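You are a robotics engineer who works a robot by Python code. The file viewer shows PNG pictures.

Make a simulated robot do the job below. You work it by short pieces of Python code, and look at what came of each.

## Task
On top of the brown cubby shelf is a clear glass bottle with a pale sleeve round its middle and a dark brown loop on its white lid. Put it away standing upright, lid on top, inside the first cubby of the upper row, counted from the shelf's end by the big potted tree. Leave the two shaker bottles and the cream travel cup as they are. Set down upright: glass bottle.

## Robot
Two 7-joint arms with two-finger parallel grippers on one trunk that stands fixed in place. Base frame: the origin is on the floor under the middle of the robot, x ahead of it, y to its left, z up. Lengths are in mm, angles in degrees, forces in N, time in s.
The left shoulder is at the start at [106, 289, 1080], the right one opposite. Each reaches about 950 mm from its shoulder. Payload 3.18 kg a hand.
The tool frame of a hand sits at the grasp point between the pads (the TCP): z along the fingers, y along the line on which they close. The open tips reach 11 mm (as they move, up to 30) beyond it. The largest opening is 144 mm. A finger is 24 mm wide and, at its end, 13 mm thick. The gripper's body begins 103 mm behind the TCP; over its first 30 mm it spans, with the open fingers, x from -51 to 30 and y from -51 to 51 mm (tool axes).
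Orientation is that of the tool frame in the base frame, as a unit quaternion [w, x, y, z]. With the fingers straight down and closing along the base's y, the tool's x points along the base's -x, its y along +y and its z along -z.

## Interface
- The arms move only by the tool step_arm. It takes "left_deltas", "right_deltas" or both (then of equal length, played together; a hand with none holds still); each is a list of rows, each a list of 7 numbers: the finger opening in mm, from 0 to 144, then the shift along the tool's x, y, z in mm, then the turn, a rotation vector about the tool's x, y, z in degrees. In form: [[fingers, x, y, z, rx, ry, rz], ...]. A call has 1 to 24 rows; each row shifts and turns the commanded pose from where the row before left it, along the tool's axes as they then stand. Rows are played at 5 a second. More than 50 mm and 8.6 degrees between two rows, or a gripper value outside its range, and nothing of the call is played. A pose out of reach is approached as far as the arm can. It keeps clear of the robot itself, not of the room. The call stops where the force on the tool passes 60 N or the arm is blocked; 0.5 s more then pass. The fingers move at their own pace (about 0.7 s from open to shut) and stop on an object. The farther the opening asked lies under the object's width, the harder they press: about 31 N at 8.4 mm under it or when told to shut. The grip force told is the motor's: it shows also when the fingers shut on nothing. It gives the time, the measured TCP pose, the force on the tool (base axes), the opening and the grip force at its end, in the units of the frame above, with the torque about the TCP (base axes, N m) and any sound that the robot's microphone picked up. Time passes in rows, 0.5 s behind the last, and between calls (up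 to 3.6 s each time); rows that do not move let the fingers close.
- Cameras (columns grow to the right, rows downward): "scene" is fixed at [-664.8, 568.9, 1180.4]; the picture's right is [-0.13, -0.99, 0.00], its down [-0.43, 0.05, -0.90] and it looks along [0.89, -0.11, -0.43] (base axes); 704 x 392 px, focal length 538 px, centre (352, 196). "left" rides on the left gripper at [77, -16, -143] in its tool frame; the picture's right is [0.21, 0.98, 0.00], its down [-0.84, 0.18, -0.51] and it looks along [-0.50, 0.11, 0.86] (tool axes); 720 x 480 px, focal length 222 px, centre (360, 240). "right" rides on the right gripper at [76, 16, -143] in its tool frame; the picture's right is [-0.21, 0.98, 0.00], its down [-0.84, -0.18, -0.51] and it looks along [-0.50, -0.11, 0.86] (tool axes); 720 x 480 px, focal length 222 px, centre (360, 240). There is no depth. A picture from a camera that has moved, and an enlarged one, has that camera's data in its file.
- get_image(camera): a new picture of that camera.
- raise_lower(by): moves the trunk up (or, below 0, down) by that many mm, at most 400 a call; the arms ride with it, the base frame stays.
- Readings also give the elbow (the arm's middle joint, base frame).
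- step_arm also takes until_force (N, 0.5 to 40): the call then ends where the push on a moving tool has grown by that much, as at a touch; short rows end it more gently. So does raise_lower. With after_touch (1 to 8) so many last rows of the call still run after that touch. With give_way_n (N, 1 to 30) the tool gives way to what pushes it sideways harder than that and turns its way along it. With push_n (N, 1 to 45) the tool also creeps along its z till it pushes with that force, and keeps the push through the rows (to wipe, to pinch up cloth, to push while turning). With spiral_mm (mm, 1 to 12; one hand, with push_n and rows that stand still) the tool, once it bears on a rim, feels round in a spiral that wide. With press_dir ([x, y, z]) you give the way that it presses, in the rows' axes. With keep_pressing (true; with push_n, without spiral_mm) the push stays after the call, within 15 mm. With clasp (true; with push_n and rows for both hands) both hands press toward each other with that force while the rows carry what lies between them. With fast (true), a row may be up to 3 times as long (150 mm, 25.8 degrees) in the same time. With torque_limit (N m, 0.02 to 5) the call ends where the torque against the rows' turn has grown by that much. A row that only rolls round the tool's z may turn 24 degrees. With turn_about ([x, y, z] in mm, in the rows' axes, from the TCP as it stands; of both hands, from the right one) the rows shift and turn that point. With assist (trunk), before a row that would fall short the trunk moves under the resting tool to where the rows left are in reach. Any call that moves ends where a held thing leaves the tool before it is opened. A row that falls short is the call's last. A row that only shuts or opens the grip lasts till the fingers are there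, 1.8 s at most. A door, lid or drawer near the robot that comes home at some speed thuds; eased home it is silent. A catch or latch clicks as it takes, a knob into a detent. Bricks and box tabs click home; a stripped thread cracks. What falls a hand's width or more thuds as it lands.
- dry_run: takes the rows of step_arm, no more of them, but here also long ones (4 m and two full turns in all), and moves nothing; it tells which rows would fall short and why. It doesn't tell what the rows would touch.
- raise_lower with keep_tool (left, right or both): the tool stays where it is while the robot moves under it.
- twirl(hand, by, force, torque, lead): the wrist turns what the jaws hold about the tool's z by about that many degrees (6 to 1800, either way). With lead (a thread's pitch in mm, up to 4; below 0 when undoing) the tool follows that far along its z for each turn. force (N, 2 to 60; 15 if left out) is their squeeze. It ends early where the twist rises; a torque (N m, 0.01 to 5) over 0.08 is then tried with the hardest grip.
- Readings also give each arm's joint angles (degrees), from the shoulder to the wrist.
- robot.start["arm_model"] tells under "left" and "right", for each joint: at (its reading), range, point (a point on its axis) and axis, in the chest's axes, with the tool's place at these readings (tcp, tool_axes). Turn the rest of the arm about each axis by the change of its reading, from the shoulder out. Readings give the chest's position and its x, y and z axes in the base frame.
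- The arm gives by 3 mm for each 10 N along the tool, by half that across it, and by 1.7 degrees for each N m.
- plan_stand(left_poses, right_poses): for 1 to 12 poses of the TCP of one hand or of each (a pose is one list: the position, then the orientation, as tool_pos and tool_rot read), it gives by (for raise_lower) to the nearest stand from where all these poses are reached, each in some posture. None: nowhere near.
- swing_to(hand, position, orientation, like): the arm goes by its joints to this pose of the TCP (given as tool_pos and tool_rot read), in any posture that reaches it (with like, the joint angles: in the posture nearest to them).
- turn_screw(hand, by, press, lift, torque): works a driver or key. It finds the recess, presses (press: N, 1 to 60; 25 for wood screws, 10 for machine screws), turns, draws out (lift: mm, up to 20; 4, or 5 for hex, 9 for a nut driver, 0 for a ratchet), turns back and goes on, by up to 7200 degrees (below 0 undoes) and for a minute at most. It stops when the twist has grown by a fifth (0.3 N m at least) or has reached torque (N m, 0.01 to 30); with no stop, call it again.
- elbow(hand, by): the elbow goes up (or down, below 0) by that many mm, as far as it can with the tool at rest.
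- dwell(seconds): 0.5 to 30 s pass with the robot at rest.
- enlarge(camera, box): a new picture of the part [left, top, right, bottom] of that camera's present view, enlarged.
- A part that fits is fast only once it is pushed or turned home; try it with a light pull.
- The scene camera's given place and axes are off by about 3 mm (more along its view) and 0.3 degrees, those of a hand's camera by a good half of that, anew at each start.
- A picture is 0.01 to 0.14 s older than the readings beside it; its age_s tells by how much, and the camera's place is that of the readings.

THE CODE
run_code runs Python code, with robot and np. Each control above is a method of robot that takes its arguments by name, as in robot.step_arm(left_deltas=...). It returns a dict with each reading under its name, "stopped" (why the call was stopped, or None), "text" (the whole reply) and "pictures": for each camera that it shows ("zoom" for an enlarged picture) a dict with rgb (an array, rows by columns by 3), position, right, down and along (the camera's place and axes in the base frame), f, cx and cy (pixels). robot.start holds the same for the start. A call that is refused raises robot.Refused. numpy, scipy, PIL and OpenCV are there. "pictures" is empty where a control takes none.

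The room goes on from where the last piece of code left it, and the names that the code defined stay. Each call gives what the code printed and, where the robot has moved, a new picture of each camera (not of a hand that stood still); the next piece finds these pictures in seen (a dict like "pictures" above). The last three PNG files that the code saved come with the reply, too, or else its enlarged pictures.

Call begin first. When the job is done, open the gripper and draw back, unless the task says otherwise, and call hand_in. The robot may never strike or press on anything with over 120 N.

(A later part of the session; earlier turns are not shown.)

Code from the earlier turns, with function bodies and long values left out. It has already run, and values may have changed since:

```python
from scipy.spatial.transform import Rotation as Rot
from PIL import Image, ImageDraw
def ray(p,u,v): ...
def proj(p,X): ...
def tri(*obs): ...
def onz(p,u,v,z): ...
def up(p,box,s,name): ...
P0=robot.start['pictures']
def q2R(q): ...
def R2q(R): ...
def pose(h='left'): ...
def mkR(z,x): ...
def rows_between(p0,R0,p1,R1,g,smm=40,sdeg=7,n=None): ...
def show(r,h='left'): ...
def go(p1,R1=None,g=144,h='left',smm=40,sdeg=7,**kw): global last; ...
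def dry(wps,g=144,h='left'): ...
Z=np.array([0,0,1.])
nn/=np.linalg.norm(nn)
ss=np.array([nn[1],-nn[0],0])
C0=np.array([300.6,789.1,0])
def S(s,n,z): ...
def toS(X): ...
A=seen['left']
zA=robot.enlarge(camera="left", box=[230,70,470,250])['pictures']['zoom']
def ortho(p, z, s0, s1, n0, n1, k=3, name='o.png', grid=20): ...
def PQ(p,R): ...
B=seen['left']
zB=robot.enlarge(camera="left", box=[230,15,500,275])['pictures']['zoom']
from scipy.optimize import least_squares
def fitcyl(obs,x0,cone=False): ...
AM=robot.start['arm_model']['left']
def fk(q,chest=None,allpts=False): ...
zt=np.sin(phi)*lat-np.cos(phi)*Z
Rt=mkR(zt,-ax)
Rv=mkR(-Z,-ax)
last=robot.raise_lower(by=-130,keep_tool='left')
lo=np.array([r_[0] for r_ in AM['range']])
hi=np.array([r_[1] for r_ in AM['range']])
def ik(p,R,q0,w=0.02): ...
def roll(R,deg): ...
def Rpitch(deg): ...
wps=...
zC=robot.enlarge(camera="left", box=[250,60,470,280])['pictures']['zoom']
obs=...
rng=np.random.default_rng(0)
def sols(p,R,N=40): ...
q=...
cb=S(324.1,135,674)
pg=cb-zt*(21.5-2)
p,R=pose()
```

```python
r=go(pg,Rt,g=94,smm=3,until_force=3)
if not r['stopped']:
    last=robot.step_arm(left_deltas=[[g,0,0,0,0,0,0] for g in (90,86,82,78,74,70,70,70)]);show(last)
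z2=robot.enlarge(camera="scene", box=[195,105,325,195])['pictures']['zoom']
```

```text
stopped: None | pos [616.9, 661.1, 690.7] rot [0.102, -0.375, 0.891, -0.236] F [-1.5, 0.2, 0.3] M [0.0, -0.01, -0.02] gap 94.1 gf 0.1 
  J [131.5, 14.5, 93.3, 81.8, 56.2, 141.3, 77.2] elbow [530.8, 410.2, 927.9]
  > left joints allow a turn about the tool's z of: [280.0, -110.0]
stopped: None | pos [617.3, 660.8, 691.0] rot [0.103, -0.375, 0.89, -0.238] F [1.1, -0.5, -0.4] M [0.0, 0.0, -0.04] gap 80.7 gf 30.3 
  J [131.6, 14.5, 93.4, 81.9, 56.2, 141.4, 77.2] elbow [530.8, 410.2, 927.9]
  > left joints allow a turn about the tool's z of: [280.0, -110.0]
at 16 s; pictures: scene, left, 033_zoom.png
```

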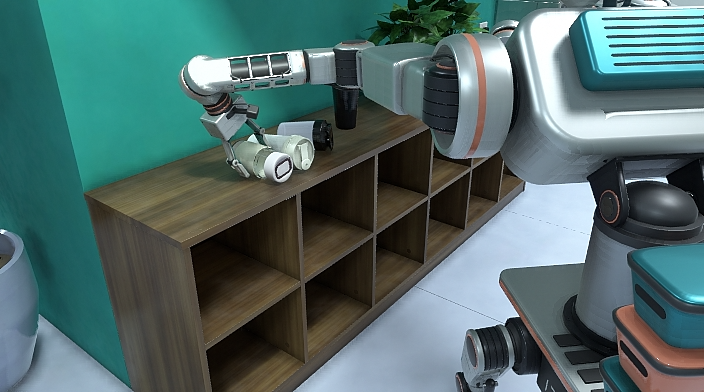

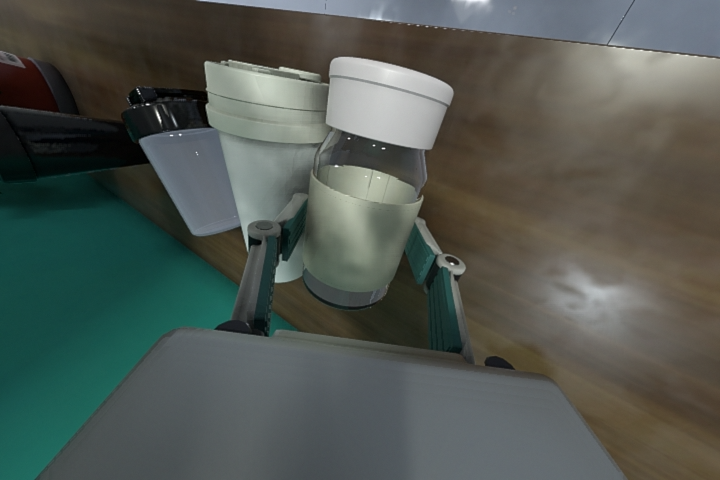

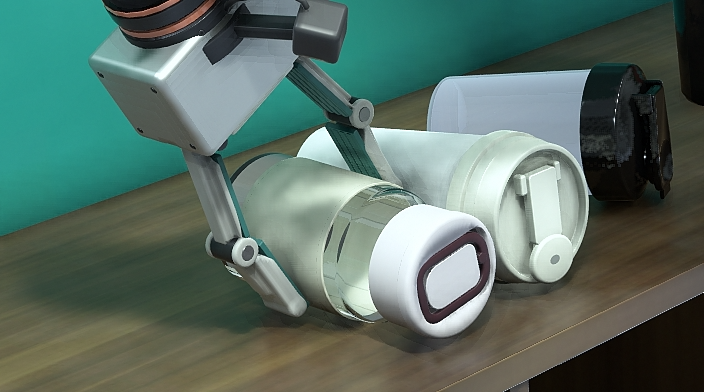

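```python
r=go(pg-ss*12+Z*7,Rt,g=70,smm=3)
r=go(pg-ss*60+Z*7,Rt,g=70,smm=8)
last=robot.dwell(seconds=1);show(last)
z2=robot.enlarge(camera="scene", box=[165,105,325,205])['pictures']['zoom']
```

```text
stopped: None | pos [607.7, 667.9, 696.2] rot [0.1, -0.376, 0.891, -0.235] F [-0.2, 1.2, -1.7] M [0.01, -0.01, -0.02] gap 80.7 gf 30.3 
  J [132.6, 15.8, 93.3, 81.3, 54.3, 141.5, 76.4] elbow [531.4, 416.5, 935.2]
  > left joints allow a turn about the tool's z of: [280.0, -110.0]
stopped: None | pos [575.9, 703.4, 699.6] rot [0.1, -0.38, 0.888, -0.239] F [-0.5, 0.0, -2.4] M [0.07, -0.02, 0.0] gap 80.7 gf 30.0 
  J [134.0, 22.2, 94.5, 77.9, 51.4, 141.5, 73.5] elbow [514.5, 453.5, 942.1]
  > left joints allow a turn about the tool's z of: [270.0, -110.0]
stopped: None | pos [575.6, 703.6, 699.5] rot [0.099, -0.381, 0.888, -0.238] F [0.0, -0.9, -3.6] M [0.07, 0.0, 0.0] gap 80.7 gf 30.7 
  J [134.0, 22.2, 94.5, 78.0, 51.4, 141.5, 73.6] elbow [514.5, 453.5, 942.1]
at 20 s; pictures: scene, left, 038_zoom.png
```

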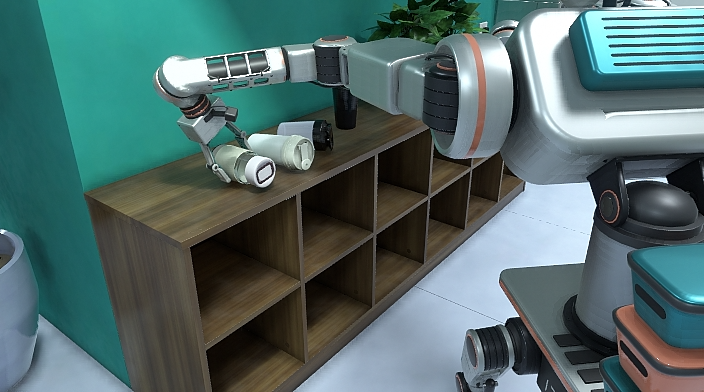

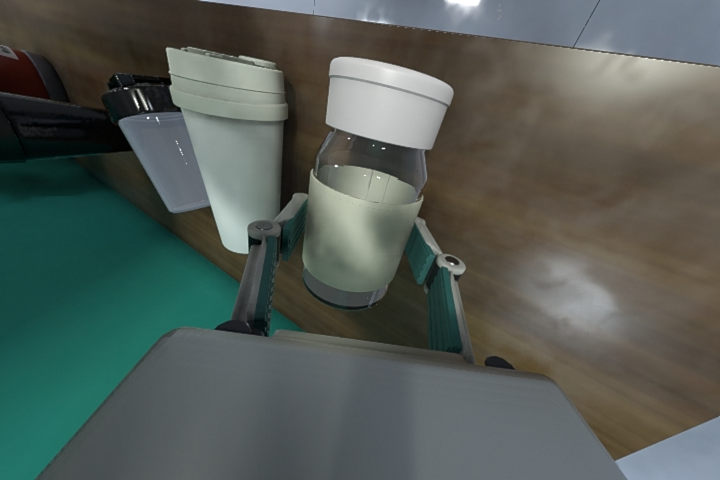

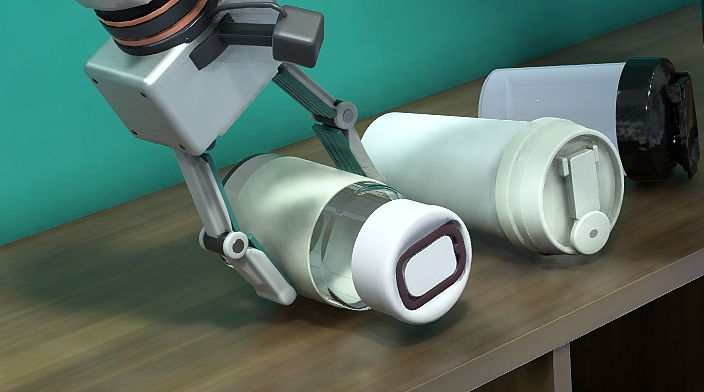

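```python
r=go(S(262,135,674+19.5+9),Rv,g=70,smm=5,sdeg=3)
r=go(S(262,135,674+19.5-3),Rv,g=70,smm=1.2,until_force=4)
print(toS(pose()[0]))
last=robot.dwell(seconds=0.5);show(last)
z2=robot.enlarge(camera="scene", box=[165,105,325,205])['pictures']['zoom']
```

```text
stopped: None | pos [581.2, 696.1, 701.2] rot [0.004, -0.385, 0.923, -0.003] F [0.0, -0.3, -2.6] M [0.02, -0.06, 0.02] gap 80.7 gf 30.2 
  J [120.4, 8.6, 74.2, 83.2, 56.0, 134.2, 87.8] elbow [536.6, 376.5, 868.9]
  > left joints allow a turn about the tool's z of: [300.0, -100.0]
stopped: stopped in row 10 (left hand): the force on the tool changed by as much as was asked; the commanded pose now lies on the row's line, as far along as the tool got | pos [581.5, 696.6, 694.5] rot [0.003, -0.389, 0.921, 0.0] F [0.5, 0.3, -1.7] M [0.03, -0.04, 0.0] gap 80.7 gf 30.7 
  J [119.3, 8.7, 73.9, 83.2, 57.2, 134.1, 88.6] elbow [536.4, 372.4, 861.4]
  > left joints allow a turn about the tool's z of: [310.0, -100.0]
  > stopped in row 10 (left hand): the force on the tool changed by as much as was asked; the commanded pose now lies on the row's line, as far along as the tool got
[263.3 134.7 694.5]
stopped: None | pos [581.8, 696.5, 694.7] rot [-0.001, -0.39, 0.921, 0.002] F [-0.6, 0.5, -1.7] M [0.02, -0.06, 0.0] gap 80.7 gf 30.0 
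  J [119.2, 8.6, 73.7, 82.9, 57.0, 134.1, 88.9] elbow [535.9, 374.2, 865.0]
at 25 s; pictures: scene, left, 043_zoom.png
```

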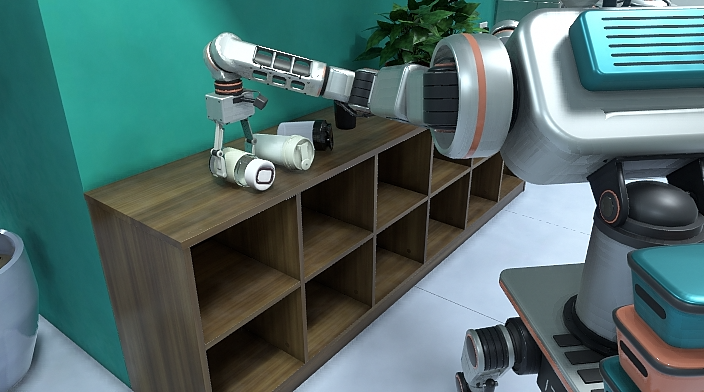

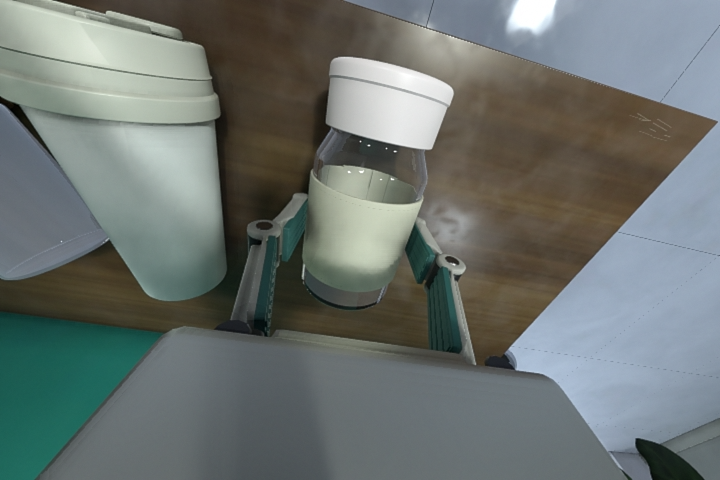

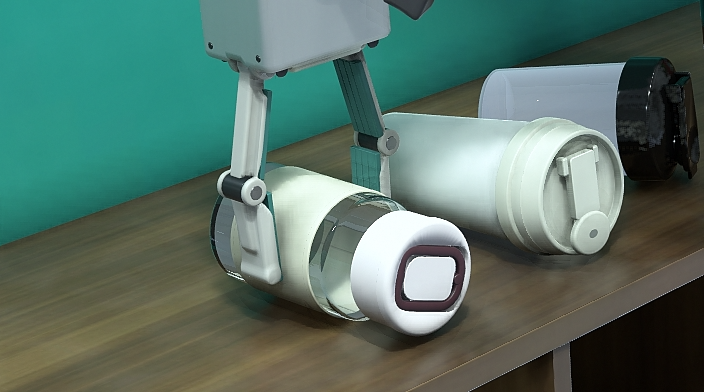

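```python
last=robot.step_arm(left_deltas=[[70,0,0,0.8,0,0,0],[70,0,0,0,0,0,0]]);show(last)
last=robot.step_arm(left_deltas=[[g,0,0,0,0,0,0] for g in (78,84,89,89)]);show(last)
r=go(S(263.2,123,674),Rv,g=89,smm=4,until_force=6)
if not r['stopped']:
    last=robot.step_arm(left_deltas=[[g,0,0,0,0,0,0] for g in (85,81,77,73,70,70,70)]);show(last)
print(toS(pose()[0]))
z2=robot.enlarge(camera="scene", box=[165,105,325,205])['pictures']['zoom']
```

```text
stopped: None | pos [580.8, 699.5, 694.4] rot [-0.001, -0.39, 0.921, 0.002] F [-0.9, -2.5, 0.2] M [0.0, -0.09, -0.02] gap 80.7 gf 29.9 
  J [119.1, 8.8, 73.7, 82.6, 57.1, 134.1, 89.0] elbow [536.8, 371.3, 863.9]
  > left joints allow a turn about the tool's z of: [310.0, -100.0]
stopped: None | pos [581.3, 699.2, 693.5] rot [0.0, -0.39, 0.921, 0.002] F [0.3, 0.5, -0.4] M [0.0, -0.01, 0.01] gap 88.8 gf 0.0 
  J [118.9, 8.8, 73.7, 82.8, 57.4, 134.0, 89.0] elbow [537.5, 375.9, 860.1]
  > left joints allow a turn about the tool's z of: [310.0, -100.0]
stopped: None | pos [573.6, 687.4, 675.6] rot [-0.001, -0.389, 0.921, -0.001] F [-0.8, 0.6, -0.9] M [-0.02, 0.02, 0.01] gap 88.8 gf 0.1 
  J [116.8, 7.1, 74.8, 85.9, 58.9, 133.6, 88.1] elbow [531.9, 366.5, 846.3]
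  > left joints allow a turn about the tool's z of: [310.0, -100.0]
stopped: None | pos [573.9, 687.0, 675.7] rot [-0.001, -0.389, 0.921, -0.001] F [0.2, 0.0, -0.2] M [-0.03, 0.02, 0.02] gap 80.8 gf 26.6 
  J [116.8, 7.0, 74.8, 85.9, 58.9, 133.7, 88.1] elbow [531.9, 366.5, 846.3]
  > left joints allow a turn about the tool's z of: [310.0, -100.0]
[264.8 122.6 675.7]
at 31 s; pictures: scene, left, 049_zoom.png
```

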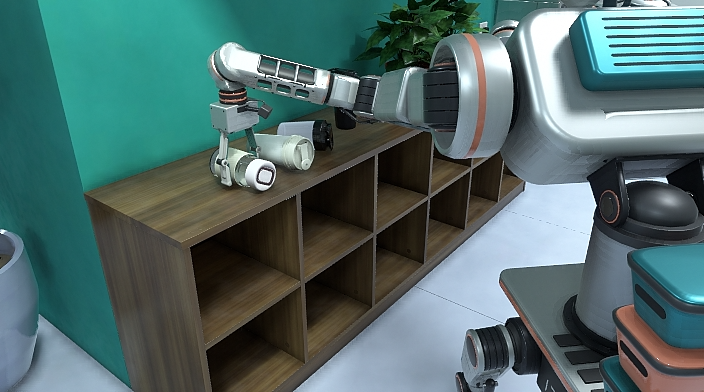

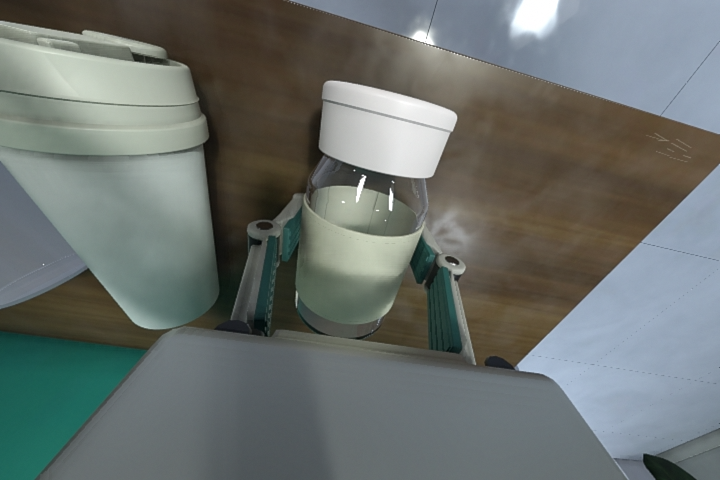

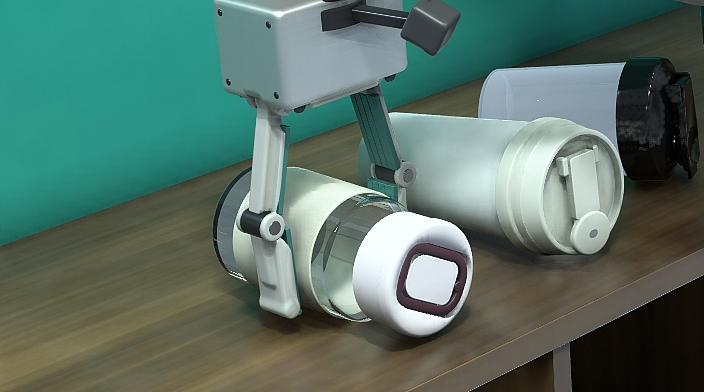

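```python
last=robot.step_arm(left_deltas=[[66,0,0,0,0,0,0]]*2)
r=go(S(263,122,690),Rv,g=66,smm=4)
r=go(S(235,105,780),Rv,g=66,smm=15)
last=robot.dwell(seconds=0.5);show(last)
q0=np.array(last['left_joint angles'])
def boxdist(P):
    d=P-C0;s=d@ss;n=d@nn;z=d[...,2]
    ds=np.maximum(-12-s,0);dn=np.maximum(-n,0);dz=np.maximum(z-633,0)
    return np.sqrt(ds**2+dn**2+dz**2)
def clear(q):
    pts=fk(q,allpts=True);p,R=fk(q)
    t=np.linspace(0,1,8)[:,None]
    bot=p+R[:,0]*(-80+170*t)
    hand=p-R[:,2]*(250*t)
    cam=p+R@np.array([77,-16,-143])
    fore=pts[3]+(pts[5]-pts[3])*t
    return round(float(boxdist(bot).min()-43)),round(float(min(boxdist(hand).min()-65,boxdist(cam)-30))),round(float(boxdist(fore).min()-55))
qpre,e=ik(S(165,-110,470),Rpitch(0),[-2,20,5,97,55,65,120]);print(qpre,e)
for t in np.linspace(0,1,13):
    q=q0+(qpre-q0)*t;p,R=fk(q)
    print(q,toS(p),'z',np.round([R[:,2]@ss,R[:,2]@nn,R[2,2]],2).tolist(),'lid',np.round([R[:,0]@ss,R[:,0]@nn,R[2,0]],2).tolist(),clear(q),toS(fk(q,allpts=True)[3]))
```

```text
stopped: None | pos [570.1, 687.9, 688.7] rot [0.0, -0.389, 0.921, -0.001] F [-0.2, -0.6, -2.9] M [0.02, -0.01, 0.02] gap 80.8 gf 26.5 
  J [118.6, 7.1, 74.7, 86.4, 56.6, 134.1, 86.8] elbow [538.3, 362.6, 857.1]
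  > left joints allow a turn about the tool's z of: [300.0, -100.0]
stopped: None | pos [541.2, 696.0, 779.2] rot [0.002, -0.388, 0.922, 0.002] F [-0.3, 0.1, -2.4] M [0.0, -0.01, 0.0] gap 80.8 gf 26.6 
  J [131.1, 8.3, 73.6, 88.6, 42.5, 135.2, 79.1] elbow [545.3, 369.3, 932.9]
  > left joints allow a turn about the tool's z of: [290.0, -110.0]
stopped: None | pos [541.3, 696.0, 779.4] rot [0.002, -0.388, 0.922, 0.002] F [0.0, 0.4, -2.1] M [0.01, 0.03, -0.03] gap 80.8 gf 26.6 
  J [131.1, 8.3, 73.6, 88.5, 42.4, 135.2, 79.1] elbow [545.3, 369.3, 932.9]
[-10.8  18.    4.7 102.2  56.4  67.  123.3] 0.0012699944585379546
[131.1   8.3  73.6  88.5  42.4 135.2  79.1] [235.1 106.5 778.8] z [-0.0, 0.0, -1.0] lid [0.02, -1.0, -0.0] (102, 81, 270) [ 468.3 -120.1  935. ]
[119.3   9.1  67.9  89.6  43.6 129.5  82.8] [173.5  87.3 753. ] z [-0.3, -0.08, -0.95] lid [0.05, -1.0, 0.07] (72, 55, 208) [ 459.1 -123.7  865.3]
[107.5   9.9  62.1  90.8  44.7 123.8  86.5] [120.6  70.2 746.6] z [-0.56, -0.14, -0.82] lid [0.07, -0.99, 0.12] (61, 49, 159) [ 440.7 -137.1  798.8]
[ 95.6  10.7  56.4  91.9  45.9 118.2  90.1] [ 81.4  58.8 753.8] z [-0.78, -0.16, -0.6] lid [0.08, -0.98, 0.16] (65, 56, 120) [ 413.5 -159.6  738.1]
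[ 83.8  11.5  50.6  93.1  47.1 112.5  93.8] [ 58.9  54.8 767.1] z [-0.93, -0.14, -0.35] lid [0.06, -0.98, 0.21] (74, 69, 88) [ 378.7 -190.4  685.5]
[ 72.   12.4  44.9  94.2  48.2 106.8  97.5] [ 53.7  57.7 778.1] z [-1.0, -0.05, -0.07] lid [0.03, -0.96, 0.28] (80, 80, 58) [ 337.4 -228.1  643. ]
[ 60.2  13.2  39.1  95.4  49.4 101.1 101.2] [ 63.9  64.7 779.3] z [-0.98, 0.09, 0.18] lid [-0.02, -0.93, 0.36] (74, 37, 26) [ 291.  -271.1  612.5]
[ 48.3  14.   33.4  96.5  50.6  95.4 104.9] [ 85.8  71.2 764.5] z [-0.89, 0.27, 0.37] lid [-0.06, -0.88, 0.47] (51, -27, -17) [ 241.3 -317.8  595.1]
[ 36.5  14.8  27.7  97.6  51.7  89.8 108.5] [113.5  71.2 730.9] z [-0.74, 0.47, 0.49] lid [-0.1, -0.79, 0.61] (6, -48, -8) [ 190.3 -366.2  591.6]
[ 24.7  15.6  21.9  98.8  52.9  84.1 112.2] [140.9  58.  678.8] z [-0.55, 0.67, 0.5] lid [-0.12, -0.66, 0.75] (-43, -55, 55) [ 139.7 -414.2  602.3]
[ 12.9  16.4  16.2  99.9  54.1  78.4 115.9] [161.5  25.9 612.5] z [-0.34, 0.84, 0.42] lid [-0.11, -0.48, 0.87] (-43, -65, 130) [  91.6 -459.9  626.9]
[  1.   17.2  10.4 101.1  55.2  72.7 119.6] [170.6 -29.5 539.5] z [-0.15, 0.96, 0.24] lid [-0.07, -0.25, 0.96] (-34, -36, 215) [  48.  -501.2  664.4]
[-10.8  18.    4.7 102.2  56.4  67.  123.3] [ 165. -110.  470.] z [-0.0, 1.0, -0.0] lid [0.0, -0.0, 1.0] (67, 45, 306) [  10.5 -536.4  713.5]
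at 35 s; pictures: scene, left
```

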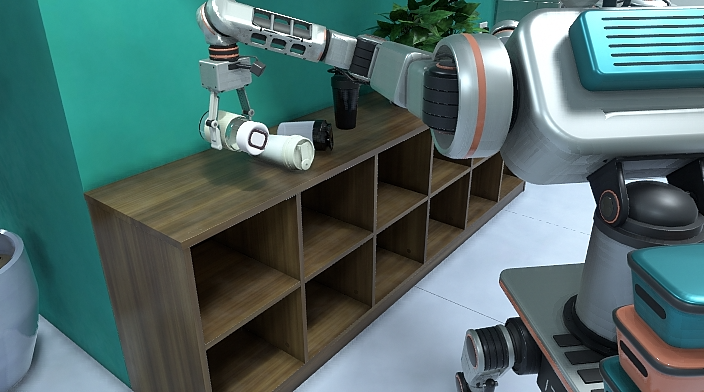

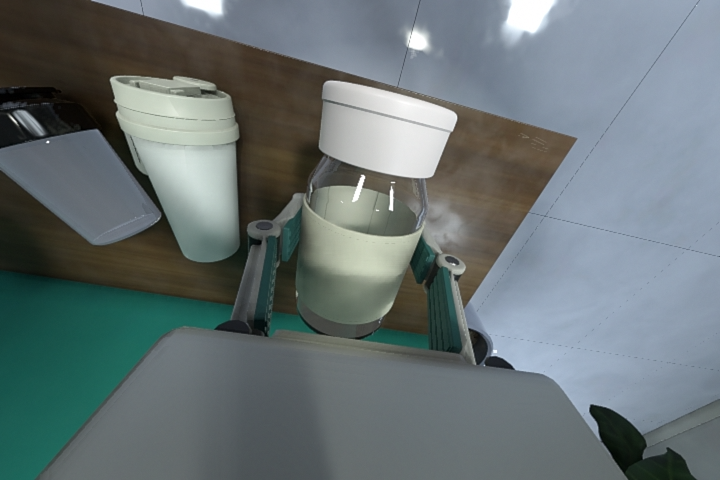

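```python
print('leaf tip', [ (toS(x),e) for x,e in [tri((P0['left'],620,352),(seen['left'],591,405),(A,560,383),(B,582,402))]])
print('pot',toS(onz(P0['left'],540,295,450)))
def RS(z,x): return mkR(z[0]*ss+z[1]*nn+z[2]*Z, x[0]*ss+x[1]*nn+x[2]*Z)
wps=[(S(110,0,790),RS([-0.6,-0.05,-0.8],[0,-1,0.1])),
     (S(30,-120,760),RS([-0.95,0.05,-0.3],[-0.1,-0.9,0.4])),
     (S(20,-150,680),RS([-0.85,0.5,-0.15],[-0.3,-0.4,0.85])),
     (S(70,-130,570),RS([-0.55,0.83,-0.1],[0,0,1])),
     (S(140,-90,475),RS([-0.15,1,0],[0,0,1])),
     (S(165,0,455),RS([-0.1,1,0],[0,0,1])),
     (S(165,110,455),RS([0,1,0],[0,0,1])),
     (S(165,110,430),RS([0,1,0],[0,0,1]))]
def simpath(wps,k=3):
    p0,R0=pose();q=np.array(last['left_joint angles'])
    for p1,R1 in wps:
        rv=Rot.from_matrix(R0.T@R1).as_rotvec()
        for i in range(1,k+1):
            p=p0+(p1-p0)*i/k;R=R0@Rot.from_rotvec(rv*i/k).as_matrix()
            q,e=ik(p,R,q);pts=fk(q,allpts=True)
            print(toS(p),q,round(e,1),clear(q),'elb',toS(pts[3]))
        p0,R0=p1,R1
simpath(wps);dry(wps,g=66)
```

```text
leaf tip [(array([-223. ,  457.7,  713.7]), [3.1, 48.9, 9.9, 40.7])]
pot [-227.1  574.8  450. ]
[193.6  70.5 782.9] [125.7   5.4  69.   96.2  41.3 128.9  76.7] 0.0 (105, 85, 246) elb [ 482.9 -131.9  903.3]
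[151.8  35.2 786.5] [118.1   3.6  64.6 103.8  42.7 122.2  74.9] 0.0 (107, 88, 213) elb [ 487.8 -144.6  858.1]
[110.   0. 790.] [108.7   2.7  61.  111.4  46.3 115.3  73.8] 0.0 (108, 92, 179) elb [ 480.6 -161.2  802.8]
[ 83.3 -40.  780. ] [ 96.5  -0.8  59.  120.6  52.3 107.7  70.3] 0.0 (90, 87, 166) elb [ 472.7 -201.7  734.7]
[ 56.7 -80.  770. ] [ 82.1  -4.4  57.9 129.4  60.1 100.6  68.7] 0.0 (72, 94, 169) elb [ 447.4 -260.8  666.3]
[  30. -120.  760.] [ 65.2  -8.6  57.3 136.9  68.7  94.1  70.8] 0.0 (64, 110, 181) elb [ 402.8 -344.1  609.1]
[  26.7 -130.   733.3] [ 50.7 -14.   55.5 140.9  79.4  88.3  68. ] 0.0 (45, 99, 182) elb [ 365.7 -430.6  586.4]
[  23.3 -140.   706.7] [ 35.7 -17.8  52.3 141.   87.2  81.1  69.9] 9.7 (45, 87, 188) elb [ 318.9 -513.2  587.3]
[  20. -150.  680.] [ 19.2 -19.9  47.9 141.   95.2  72.9  72.6] 13.8 (70, 85, 220) elb [ 261.8 -591.3  612.8]
[  36.7 -143.3  643.3] [  7.7 -20.   40.9 139.2  96.8  65.3  76.4] 0.0 (84, 79, 247) elb [ 221.4 -636.5  643.7]
[  53.3 -136.7  606.7] [  0.8 -18.5  36.  133.5  93.1  56.7  81.8] 0.0 (89, 72, 266) elb [ 192.3 -655.8  665.3]
[  70. -130.  570.] [ -4.1 -15.4  32.3 127.9  89.2  49.7  84.9] 0.0 (82, 65, 283) elb [ 162.2 -661.3  681.2]
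[  93.3 -116.7  538.3] [ -6.   -9.8  27.6 120.4  78.2  47.9 100.1] 0.0 (68, 52, 288) elb [ 130.4 -647.   684.9]
[ 116.7 -103.3  506.7] [ -6.7  -2.5  22.5 112.2  67.2  49.9 113.3] 0.0 (58, 38, 288) elb [  96.  -619.6  685.1]
[140. -90. 475.] [ -5.7   5.1  17.2 103.   57.2  53.9 124.1] 0.0 (47, 25, 283) elb [  68.5 -582.3  681.2]
[148.3 -60.  468.3] [ -1.9   7.4  17.7 100.3  59.2  51.9 123.6] 0.0 (17, -5, 254) elb [  71.4 -558.7  666.7]
[156.7 -30.  461.7] [  1.9   9.7  17.9  97.1  60.9  50.  123.6] 0.0 (-13, -35, 224) elb [  75.1 -533.9  653.7]
[165.   0. 455.] [  5.7  12.1  17.8  93.5  62.1  48.4 124. ] 0.0 (-43, -65, 195) elb [  79.8 -507.9  642.6]
[165.   36.7 455. ] [  8.6  16.4  17.9  89.8  63.9  46.  126.2] 0.0 (-43, -65, 159) elb [  75.1 -475.8  639.2]
[165.   73.3 455. ] [ 11.7  20.8  17.4  85.3  64.9  43.9 129.4] 0.0 (-43, -65, 123) elb [  71.6 -442.   638.4]
[165. 110. 455.] [ 15.1  25.4  16.   80.1  65.   42.4 133.5] 0.0 (-43, -65, 86) elb [  70.  -406.6  640.3]
[165.  110.  446.7] [ 15.9  25.7  14.9  78.   63.6  43.6 134.8] 0.0 (-43, -65, 86) elb [  72.4 -402.5  639. ]
[165.  110.  438.3] [ 16.8  26.   13.7  75.9  62.2  44.9 136.1] 0.0 (-43, -65, 86) elb [  75.2 -398.2  637.6]
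[165. 110. 430.] [ 17.7  26.3  12.6  73.8  60.8  46.1 137.4] 0.0 (-43, -65, 86) elb [  78.2 -393.9  636.1]
left hand would fall short: row 2, 3 (row 2: the arm would meet the robot's body; short by 20.0 mm and 6.0 degrees; another posture of the arm reaches the last pose; with assist the robot looks for a place from which the rows are in reach)
at 35 s; pictures: scene
```

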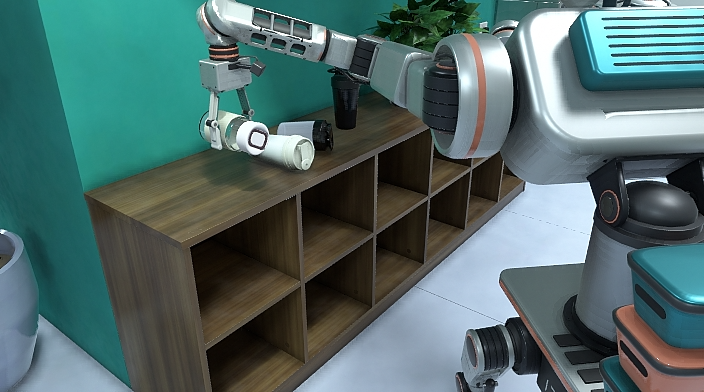

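```python
wps=[(S(80,20,800),RS([-0.6,-0.05,-0.8],[0,-1,0.1])),
     (S(-50,-50,790),RS([-0.95,0.1,-0.3],[-0.15,-0.9,0.4])),
     (S(-70,-100,700),RS([-0.85,0.5,-0.15],[-0.3,-0.4,0.85])),
     (S(0,-125,575),RS([-0.55,0.83,-0.1],[0,0,1])),
     (S(130,-100,475),RS([-0.2,1,0],[0,0,1])),
     (S(165,0,455),RS([-0.1,1,0],[0,0,1])),
     (S(165,110,455),RS([0,1,0],[0,0,1])),
     (S(165,110,430),RS([0,1,0],[0,0,1]))]
simpath(wps[:5]);dry(wps,g=66)
```

```text
[183.6  77.1 786.3] [126.2   7.3  68.9  94.3  41.5 128.8  76.7] 0.0 (109, 88, 246) elb [ 473.2 -125.   906.8]
[131.8  48.6 793.1] [119.1   7.3  64.7 100.3  43.5 121.9  74.8] 0.0 (113, 95, 211) elb [ 469.3 -130.   865.4]
[ 80.  20. 800.] [110.2   8.3  61.6 106.5  48.1 114.8  73.5] 0.0 (118, 102, 172) elb [ 454.  -138.   813.9]
[ 36.7  -3.3 796.7] [ 98.9   8.1  60.8 113.3  56.9 106.2  69. ] 0.0 (107, 99, 145) elb [ 433.1 -160.9  751. ]
[ -6.7 -26.7 793.3] [ 85.5   8.   61.7 120.1  68.3  97.9  65.7] 0.0 (96, 98, 137) elb [ 396.8 -198.5  685.9]
[-50. -50. 790.] [ 69.9   7.4  64.7 126.   81.8  89.9  65. ] 0.0 (85, 104, 146) elb [ 343.6 -256.4  626.8]
[-56.7 -66.7 760. ] [ 56.    1.9  66.6 131.6  94.9  84.8  59.4] 0.0 (41, 85, 161) elb [ 311.2 -337.7  589.2]
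[-63.3 -83.3 730. ] [ 40.9  -3.4  67.3 135.3 108.   78.6  56.9] 0.0 (15, 73, 169) elb [ 268.3 -429.1  575.5]
[ -70. -100.  700.] [ 25.5  -8.2  66.7 136.7 120.4  69.8  57. ] 0.0 (33, 69, 194) elb [ 222.4 -519.   590.3]
[ -46.7 -108.3  658.3] [ 16.4 -15.4  61.5 134.3 120.6  53.2  65. ] 0.0 (49, 52, 215) elb [ 221.4 -586.8  614.9]
[ -23.3 -116.7  616.7] [  9.5 -20.   57.  130.  116.1  38.   73. ] 0.0 (69, 52, 247) elb [ 219.5 -630.6  640.1]
[   0. -125.  575.] [  1.3 -20.   50.3 124.8 103.   29.6  85.6] 0.0 (77, 60, 278) elb [ 194.3 -659.   667.4]
[  43.3 -116.7  541.7] [ -2.4 -16.1  40.8 118.7  79.4  32.2 108.4] 0.0 (68, 52, 287) elb [ 166.5 -657.6  676.1]
[  86.7 -108.3  508.3] [ -4.5  -9.5  31.3 111.6  63.1  39.8 121.4] 0.0 (63, 43, 291) elb [ 131.8 -640.1  678.4]
[ 130. -100.  475.] [ -3.4  -3.4  23.8 103.5  51.5  46.9 129.1] 0.0 (57, 35, 291) elb [ 109.7 -612.1  670.8]
every row is in reach
at 35 s; pictures: scene
```

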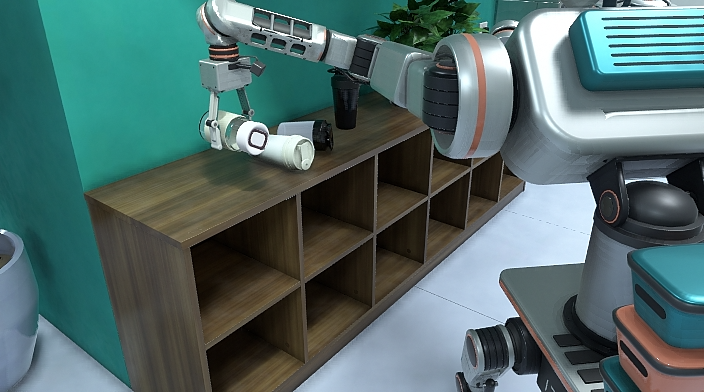

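```python
wps[1]=(S(-55,-55,805),wps[1][1]);wps[2]=(S(-85,-115,730),wps[2][1])
for p_,R_ in wps[:2]:
    r=go(p_,R_,g=66,smm=18,sdeg=4)
    print(toS(pose()[0]),clear(last['left_joint angles']),toS(last['left_elbow']))
    if r['stopped']:break
simpath(wps[2:5]);dry(wps[2:],g=66)
```

```text
stopped: None | pos [372.1, 746.6, 800.8] rot [-0.153, -0.342, 0.884, 0.279] F [1.1, 0.6, -2.9] M [0.04, -0.01, 0.01] gap 80.8 gf 26.5 
  J [110.5, 8.5, 61.7, 105.9, 47.8, 114.6, 74.0] elbow [521.3, 368.3, 815.5]
  > left joints allow a turn about the tool's z of: [60.0, -130.0]
[ 80.5  21.  800.8] (118, 102, 173) [ 454.4 -138.9  815.5]
stopped: None | pos [222.3, 789.3, 806.0] rot [-0.305, -0.107, 0.799, 0.507] F [-0.5, 0.2, -2.9] M [-0.03, -0.03, -0.01] gap 80.8 gf 26.8 
  J [72.5, 8.3, 65.9, 127.1, 82.8, 88.0, 62.3] elbow [375.5, 368.7, 637.8]
  > left joints allow a turn about the tool's z of: [230.0, -110.0]
[-55.2 -55.5 806. ] (102, 121, 149) [ 351.6 -242.3  637.8]
[-65.1 -75.4 780.7] [ 58.8   3.2  68.8 133.9  97.   84.1  54. ] 0.0 (64, 109, 175) elb [ 316.4 -320.3  595.5]
[-75.1 -95.2 755.3] [ 43.1  -2.   71.4 138.4 112.3  79.4  49.5] 0.0 (44, 102, 195) elb [ 270.2 -413.5  576.4]
[ -85. -115.  730.] [ 26.7  -7.4  72.7 140.5 127.5  71.3  48.8] 0.0 (57, 102, 221) elb [ 221.7 -511.6  589. ]
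[ -56.7 -118.3  678.3] [ 18.9 -17.   67.1 137.1 128.6  51.1  57.4] 0.0 (61, 69, 230) elb [ 236.4 -583.9  611.7]
[ -28.3 -121.7  626.7] [  8.1 -20.   57.7 131.5 118.6  38.5  71.4] 0.0 (74, 58, 252) elb [ 214.5 -635.6  644.7]
[   0. -125.  575.] [  1.4 -20.   50.3 124.7 102.9  29.5  85.6] 0.0 (77, 60, 278) elb [ 194.5 -659.   667.5]
[  43.3 -116.7  541.7] [ -2.4 -16.   40.8 118.6  79.3  32.2 108.4] 0.0 (68, 52, 287) elb [ 166.4 -657.6  676.3]
[  86.7 -108.3  508.3] [ -4.5  -9.5  31.3 111.5  63.1  39.8 121.4] 0.0 (63, 43, 291) elb [ 131.8 -640.   678.5]
[ 130. -100.  475.] [ -3.4  -3.3  23.8 103.3  51.5  47.  129.2] 0.0 (57, 35, 291) elb [ 109.7 -612.   670.9]
every row is in reach
at 40 s; pictures: scene, left
```

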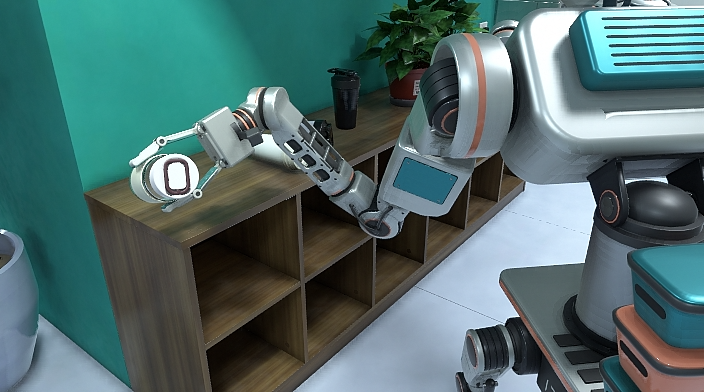

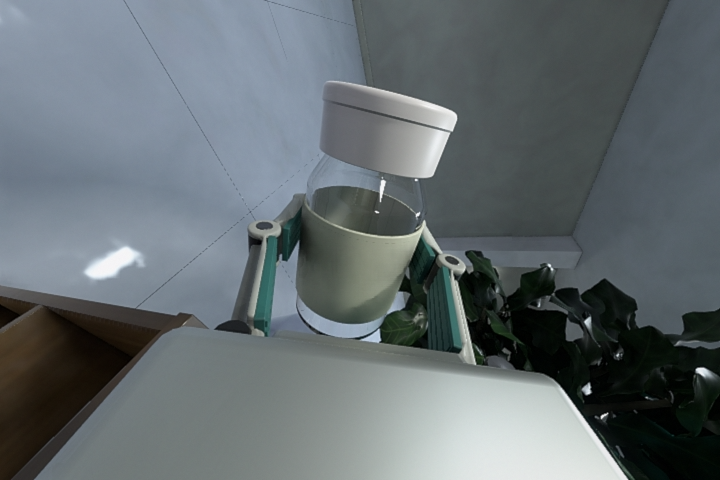

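```python
wps[2]=(S(-105,-105,720),wps[2][1])
r=go(*wps[2],g=66,smm=18,sdeg=4)
print(toS(pose()[0]),clear(last['left_joint angles']),toS(last['left_elbow']))
wps[3]=(S(-20,-120,560),wps[3][1])
simpath(wps[3:5]);dry(wps[3:],g=66)
```

```text
stopped: None | pos [153.0, 790.9, 719.2] rot [-0.391, 0.294, 0.7, 0.521] F [0.0, 0.4, -3.1] M [-0.01, 0.0, -0.01] gap 80.8 gf 26.9 
  J [-6.7, 10.1, 56.9, 136.1, 119.4, 95.0, 76.2] elbow [-73.5, 378.7, 703.5]
  > left joints allow a turn about the tool's z of: [290.0, 0.0]
[-105.1 -103.7  719.2] (57, 99, 206) [  28.8 -554.6  703.5]
[ -76.7 -109.1  666.1] [-12.5   6.   45.8 133.  112.4  81.7  85.2] 0.0 (58, 66, 218) elb [  32.9 -591.8  721. ]
[ -48.4 -114.6  613.1] [-16.3   4.9  36.5 127.3 103.   71.8  92.3] 0.0 (69, 55, 244) elb [  30.8 -608.9  737.1]
[ -20. -120.  560.] [-18.2   6.   28.9 120.4  93.3  65.3  97.3] 0.0 (71, 55, 273) elb [  24.9 -610.2  745.5]
[  30.  -113.3  531.7] [-15.5   6.9  22.6 115.7  82.1  63.8 104.7] 0.0 (65, 48, 283) elb [  30.8 -600.7  730.2]
[  80.  -106.7  503.3] [-12.2   8.8  16.6 110.   71.7  64.2 111.3] 0.0 (61, 42, 289) elb [  34.9 -584.   713.4]
[ 130. -100.  475.] [ -8.   11.2  10.9 103.3  62.3  65.5 116.8] 0.0 (57, 35, 291) elb [  40.3 -561.5  694.6]
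every row is in reach
at 44 s; pictures: scene, left
```

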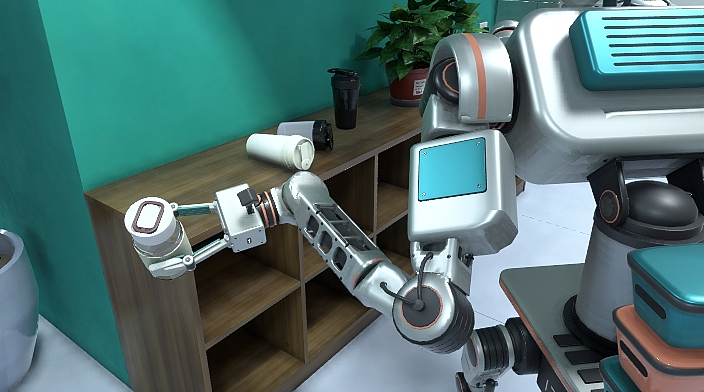

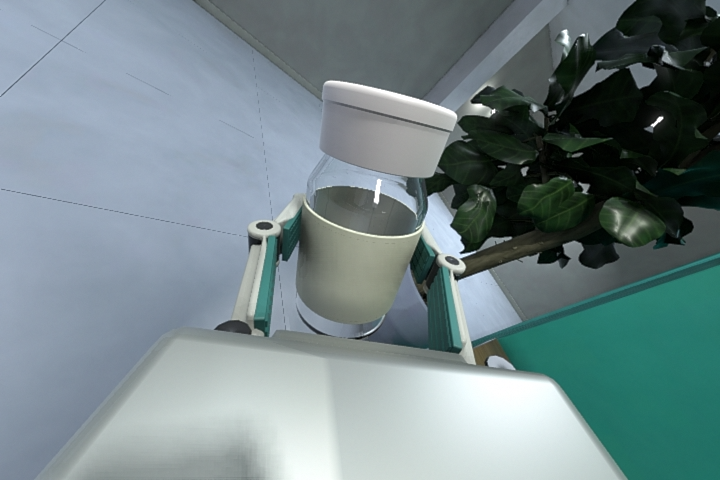

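```python
wps[4]=(S(150,-100,470),RS([-0.15,1,0],[0,0,1]))
for p_,R_ in wps[3:5]:
    r=go(p_,R_,g=66,smm=16,sdeg=4)
    print(toS(pose()[0]),clear(last['left_joint angles']),toS(last['left_elbow']))
    if r['stopped']:break
```

```text
stopped: None | pos [201.2, 718.4, 559.6] rot [-0.421, 0.578, 0.467, 0.52] F [0.9, 0.0, -3.9] M [0.01, 0.01, 0.01] gap 80.8 gf 27.0 
  J [-18.7, 6.1, 28.7, 119.8, 93.3, 65.0, 97.4] elbow [-114.8, 340.3, 747.1]
  > left joints allow a turn about the tool's z of: [270.0, -70.0]
[ -19.6 -120.4  559.6] (70, 54, 273) [  27.1 -610.9  747.1]
stopped: None | pos [335.9, 613.9, 468.6] rot [-0.32, 0.633, 0.316, 0.63] F [-0.2, 0.7, -2.2] M [0.0, 0.01, 0.0] gap 80.8 gf 26.9 
  J [-7.1, 10.8, 9.8, 101.6, 59.8, 64.0, 118.1] elbow [-65.4, 362.5, 690.7]
  > left joints allow a turn about the tool's z of: [80.0, -60.0]
[149.4 -98.1 468.6] (55, 34, 292) [  46.  -560.2  690.7]
at 50 s; pictures: scene, left
```

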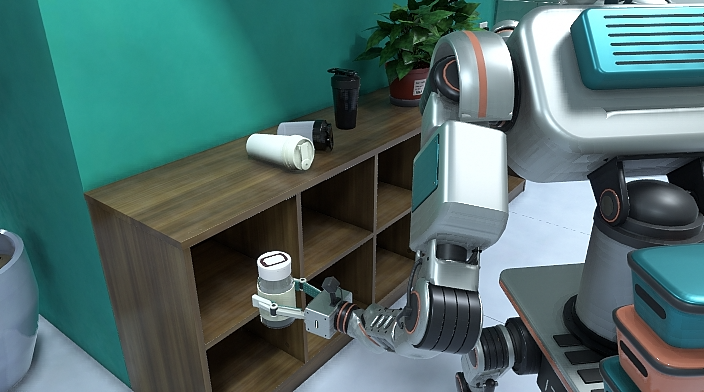

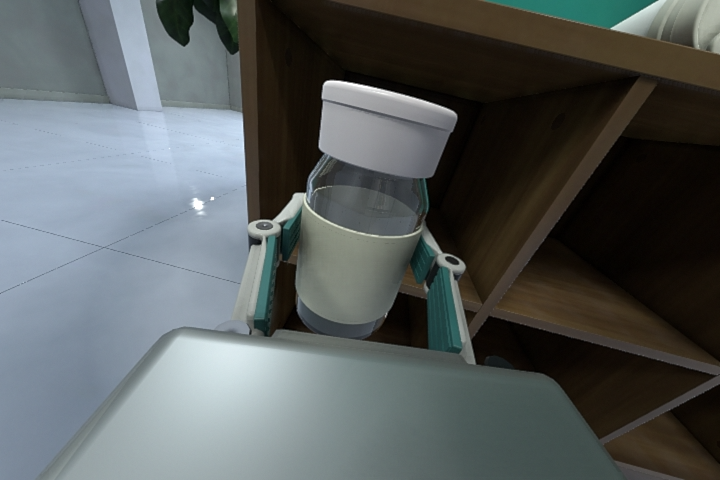

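```python
D=seen['left']
def onn(p,u,v,n=0):
    o,d=ray(p,u,v);return toS(o+d*(n-(o-C0)@nn)/(d@nn))
for nm,u,v in [('top right inner',640,76),('floor right',483,304),('floor left',283,255),('left wall',256,0),('left wall',260,200),('ceil',400,22)]:
    print(nm,onn(D,u,v,1))
im=Image.fromarray(np.clip((D['rgb']/255.)**0.55*255,0,255).astype(np.uint8)).resize((1440,960),Image.LANCZOS);d=ImageDraw.Draw(im)
for n_,col in ((1,(255,0,0)),(370,(0,255,0))):
    c=[proj(D,S(s,n_,z))*2 for s,z in ((18,353),(333,353),(333,611),(18,611),(18,353))]
    d.line([tuple(x) for x in c],fill=col,width=1)
im.save('c.png')
```

```text
top right inner [328.3   1.  612. ]
floor right [327.4   1.  357. ]
floor left [ 44.8   1.  351.1]
left wall [ 13.4   1.  605.6]
left wall [ 12.7   1.  425.5]
ceil [135.6   1.  611.9]
at 50 s; pictures: c.png
```

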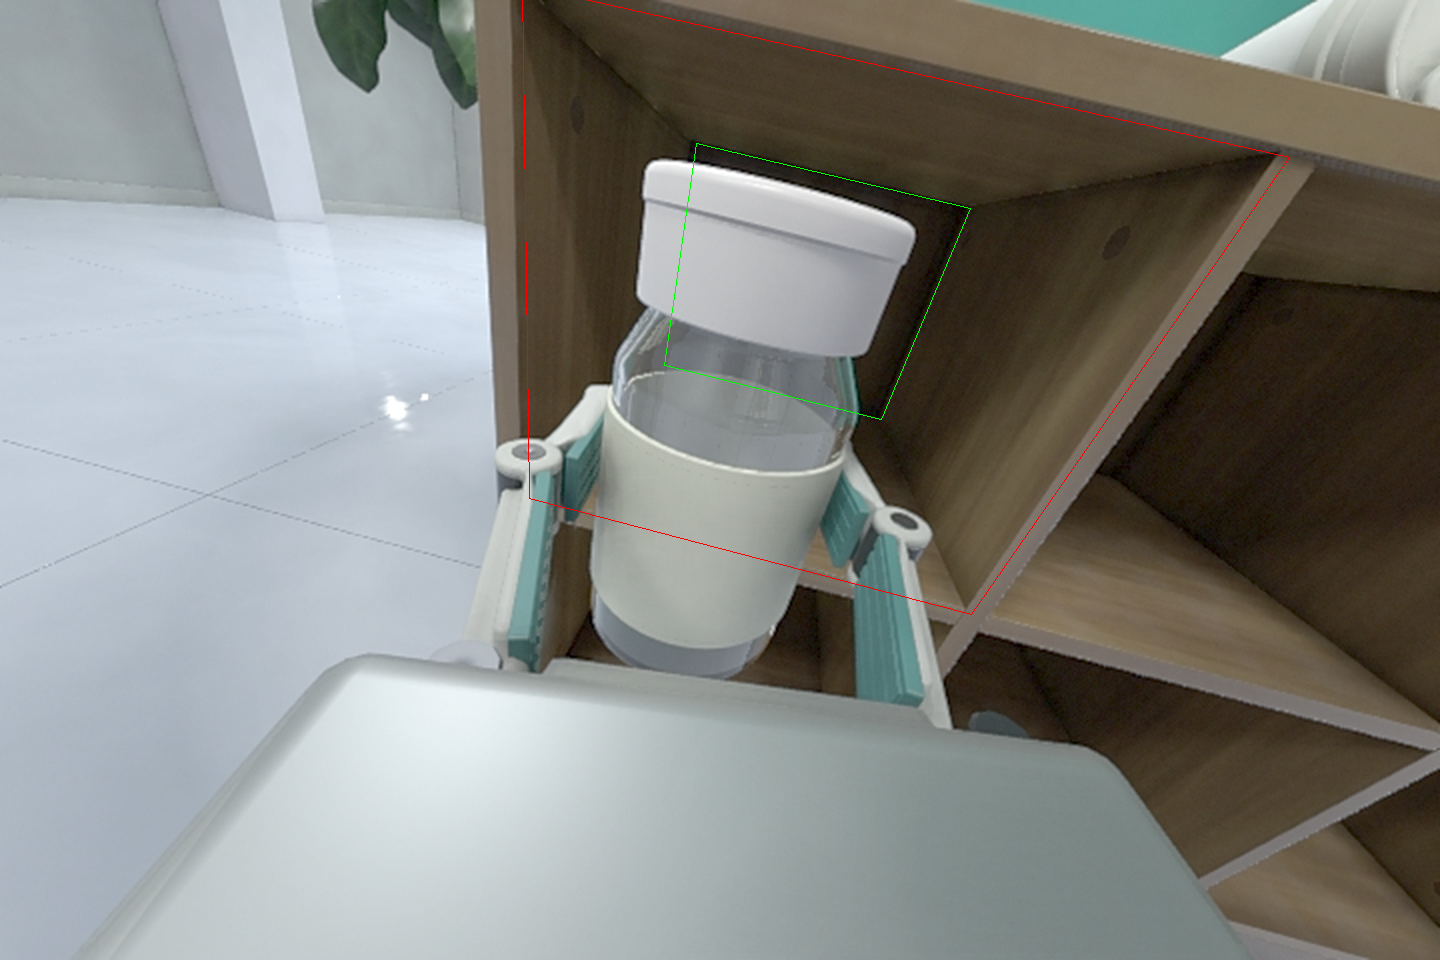

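```python
Rp=RS([-0.05,1,0],[0,0,1])
dry([(S(172,-50,465),Rp),(S(168,130,465),Rp),(S(168,130,425),Rp)],g=66)
r=go(S(172,-55,465),Rp,g=66,smm=12,sdeg=3)
r=go(S(168,130,465),Rp,g=66,smm=10,until_force=8)
p,R=pose();print(toS(p),R[:,0].round(3).tolist(),toS(last['left_elbow']))
z2=robot.enlarge(camera="scene", box=[180,200,360,350])['pictures']['zoom']
```

```text
every row is in reach
stopped: None | pos [380.9, 626.0, 465.7] rot [-0.284, 0.646, 0.287, 0.648] F [-0.3, 0.2, -2.9] M [0.01, -0.07, 0.04] gap 80.8 gf 26.7 
  J [-3.7, 16.7, 8.7, 98.7, 61.9, 60.4, 121.4] elbow [-41.6, 397.4, 683.5]
  > left joints allow a turn about the tool's z of: [100.0, -60.0]
stopped: None | pos [513.6, 762.6, 466.4] rot [-0.288, 0.647, 0.283, 0.647] F [-0.5, -0.1, -2.8] M [-0.03, 0.01, 0.0] gap 80.8 gf 27.0 
  J [16.8, 30.5, 10.5, 79.0, 75.4, 48.4, 124.3] elbow [79.5, 475.4, 651.7]
  > left joints allow a turn about the tool's z of: [290.0, -50.0]
[168.6 132.8 466.4] [0.003, -0.006, 1.0] [  67.6 -377.8  651.7]
at 60 s; pictures: scene, left, 073_zoom.png
```

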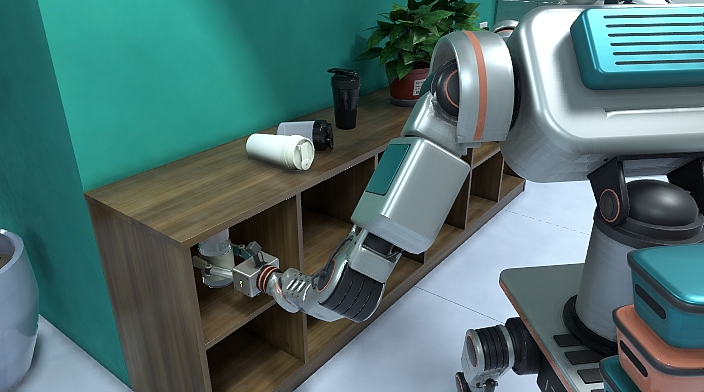

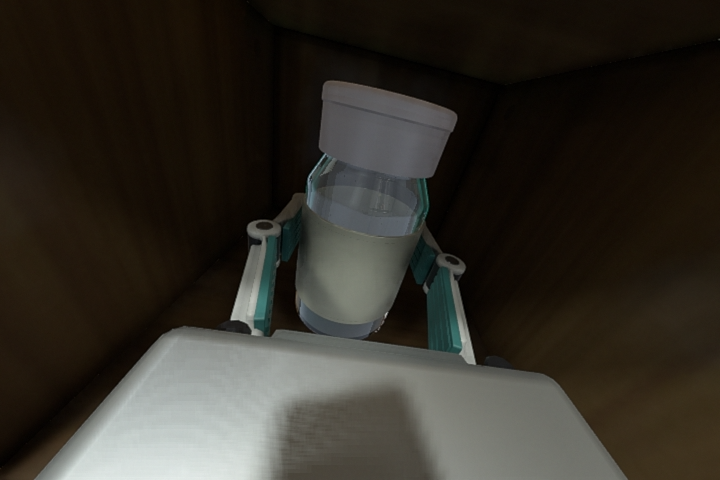

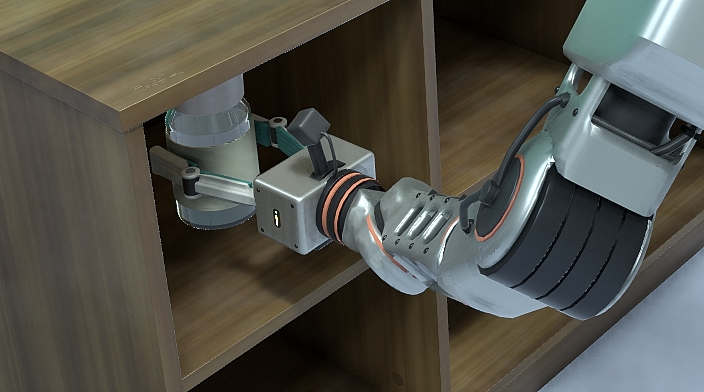

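```python
r=go(S(168,131,446),Rp,g=66,smm=4,until_force=5)
if not r['stopped']:
    r=go(S(168,131,424),Rp,g=66,smm=1.0,until_force=4)
last=robot.dwell(seconds=0.6);show(last)
p,R=pose();print(toS(p),R[:,0].round(3).tolist())
z2=robot.enlarge(camera="scene", box=[180,200,360,350])['pictures']['zoom']
```

```text
stopped: None | pos [509.3, 763.4, 446.2] rot [-0.284, 0.647, 0.286, 0.648] F [-0.3, -0.8, -2.4] M [0.0, -0.02, -0.07] gap 80.8 gf 27.3 
  J [18.7, 30.6, 7.8, 74.2, 71.7, 50.5, 128.8] elbow [87.6, 478.6, 647.0]
  > left joints allow a turn about the tool's z of: [280.0, -40.0]
stopped: stopped in row 23 (left hand): the force on the tool changed by as much as was asked; the commanded pose now lies on the row's line, as far along as the tool got | pos [511.5, 758.8, 429.0] rot [-0.285, 0.647, 0.285, 0.647] F [1.2, -0.5, 0.5] M [0.12, -0.02, 0.0] gap 80.8 gf 26.7 
  J [21.3, 30.4, 5.3, 69.3, 68.3, 52.4, 131.8] elbow [103.7, 475.0, 646.2]
  > left joints allow a turn about the tool's z of: [280.0, -40.0]
  > stopped in row 23 (left hand): the force on the tool changed by as much as was asked; the commanded pose now lies on the row's line, as far along as the tool got
stopped: None | pos [511.4, 758.8, 429.0] rot [-0.286, 0.646, 0.286, 0.648] F [1.8, 0.0, 1.0] M [0.12, 0.02, -0.04] gap 80.8 gf 26.9 
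  J [21.3, 30.4, 5.3, 69.2, 68.3, 52.4, 131.8] elbow [103.7, 475.0, 646.2]
[169.8 128.6 429. ] [-0.003, -0.001, 1.0]
at 67 s; pictures: scene, left, 078_zoom.png
```

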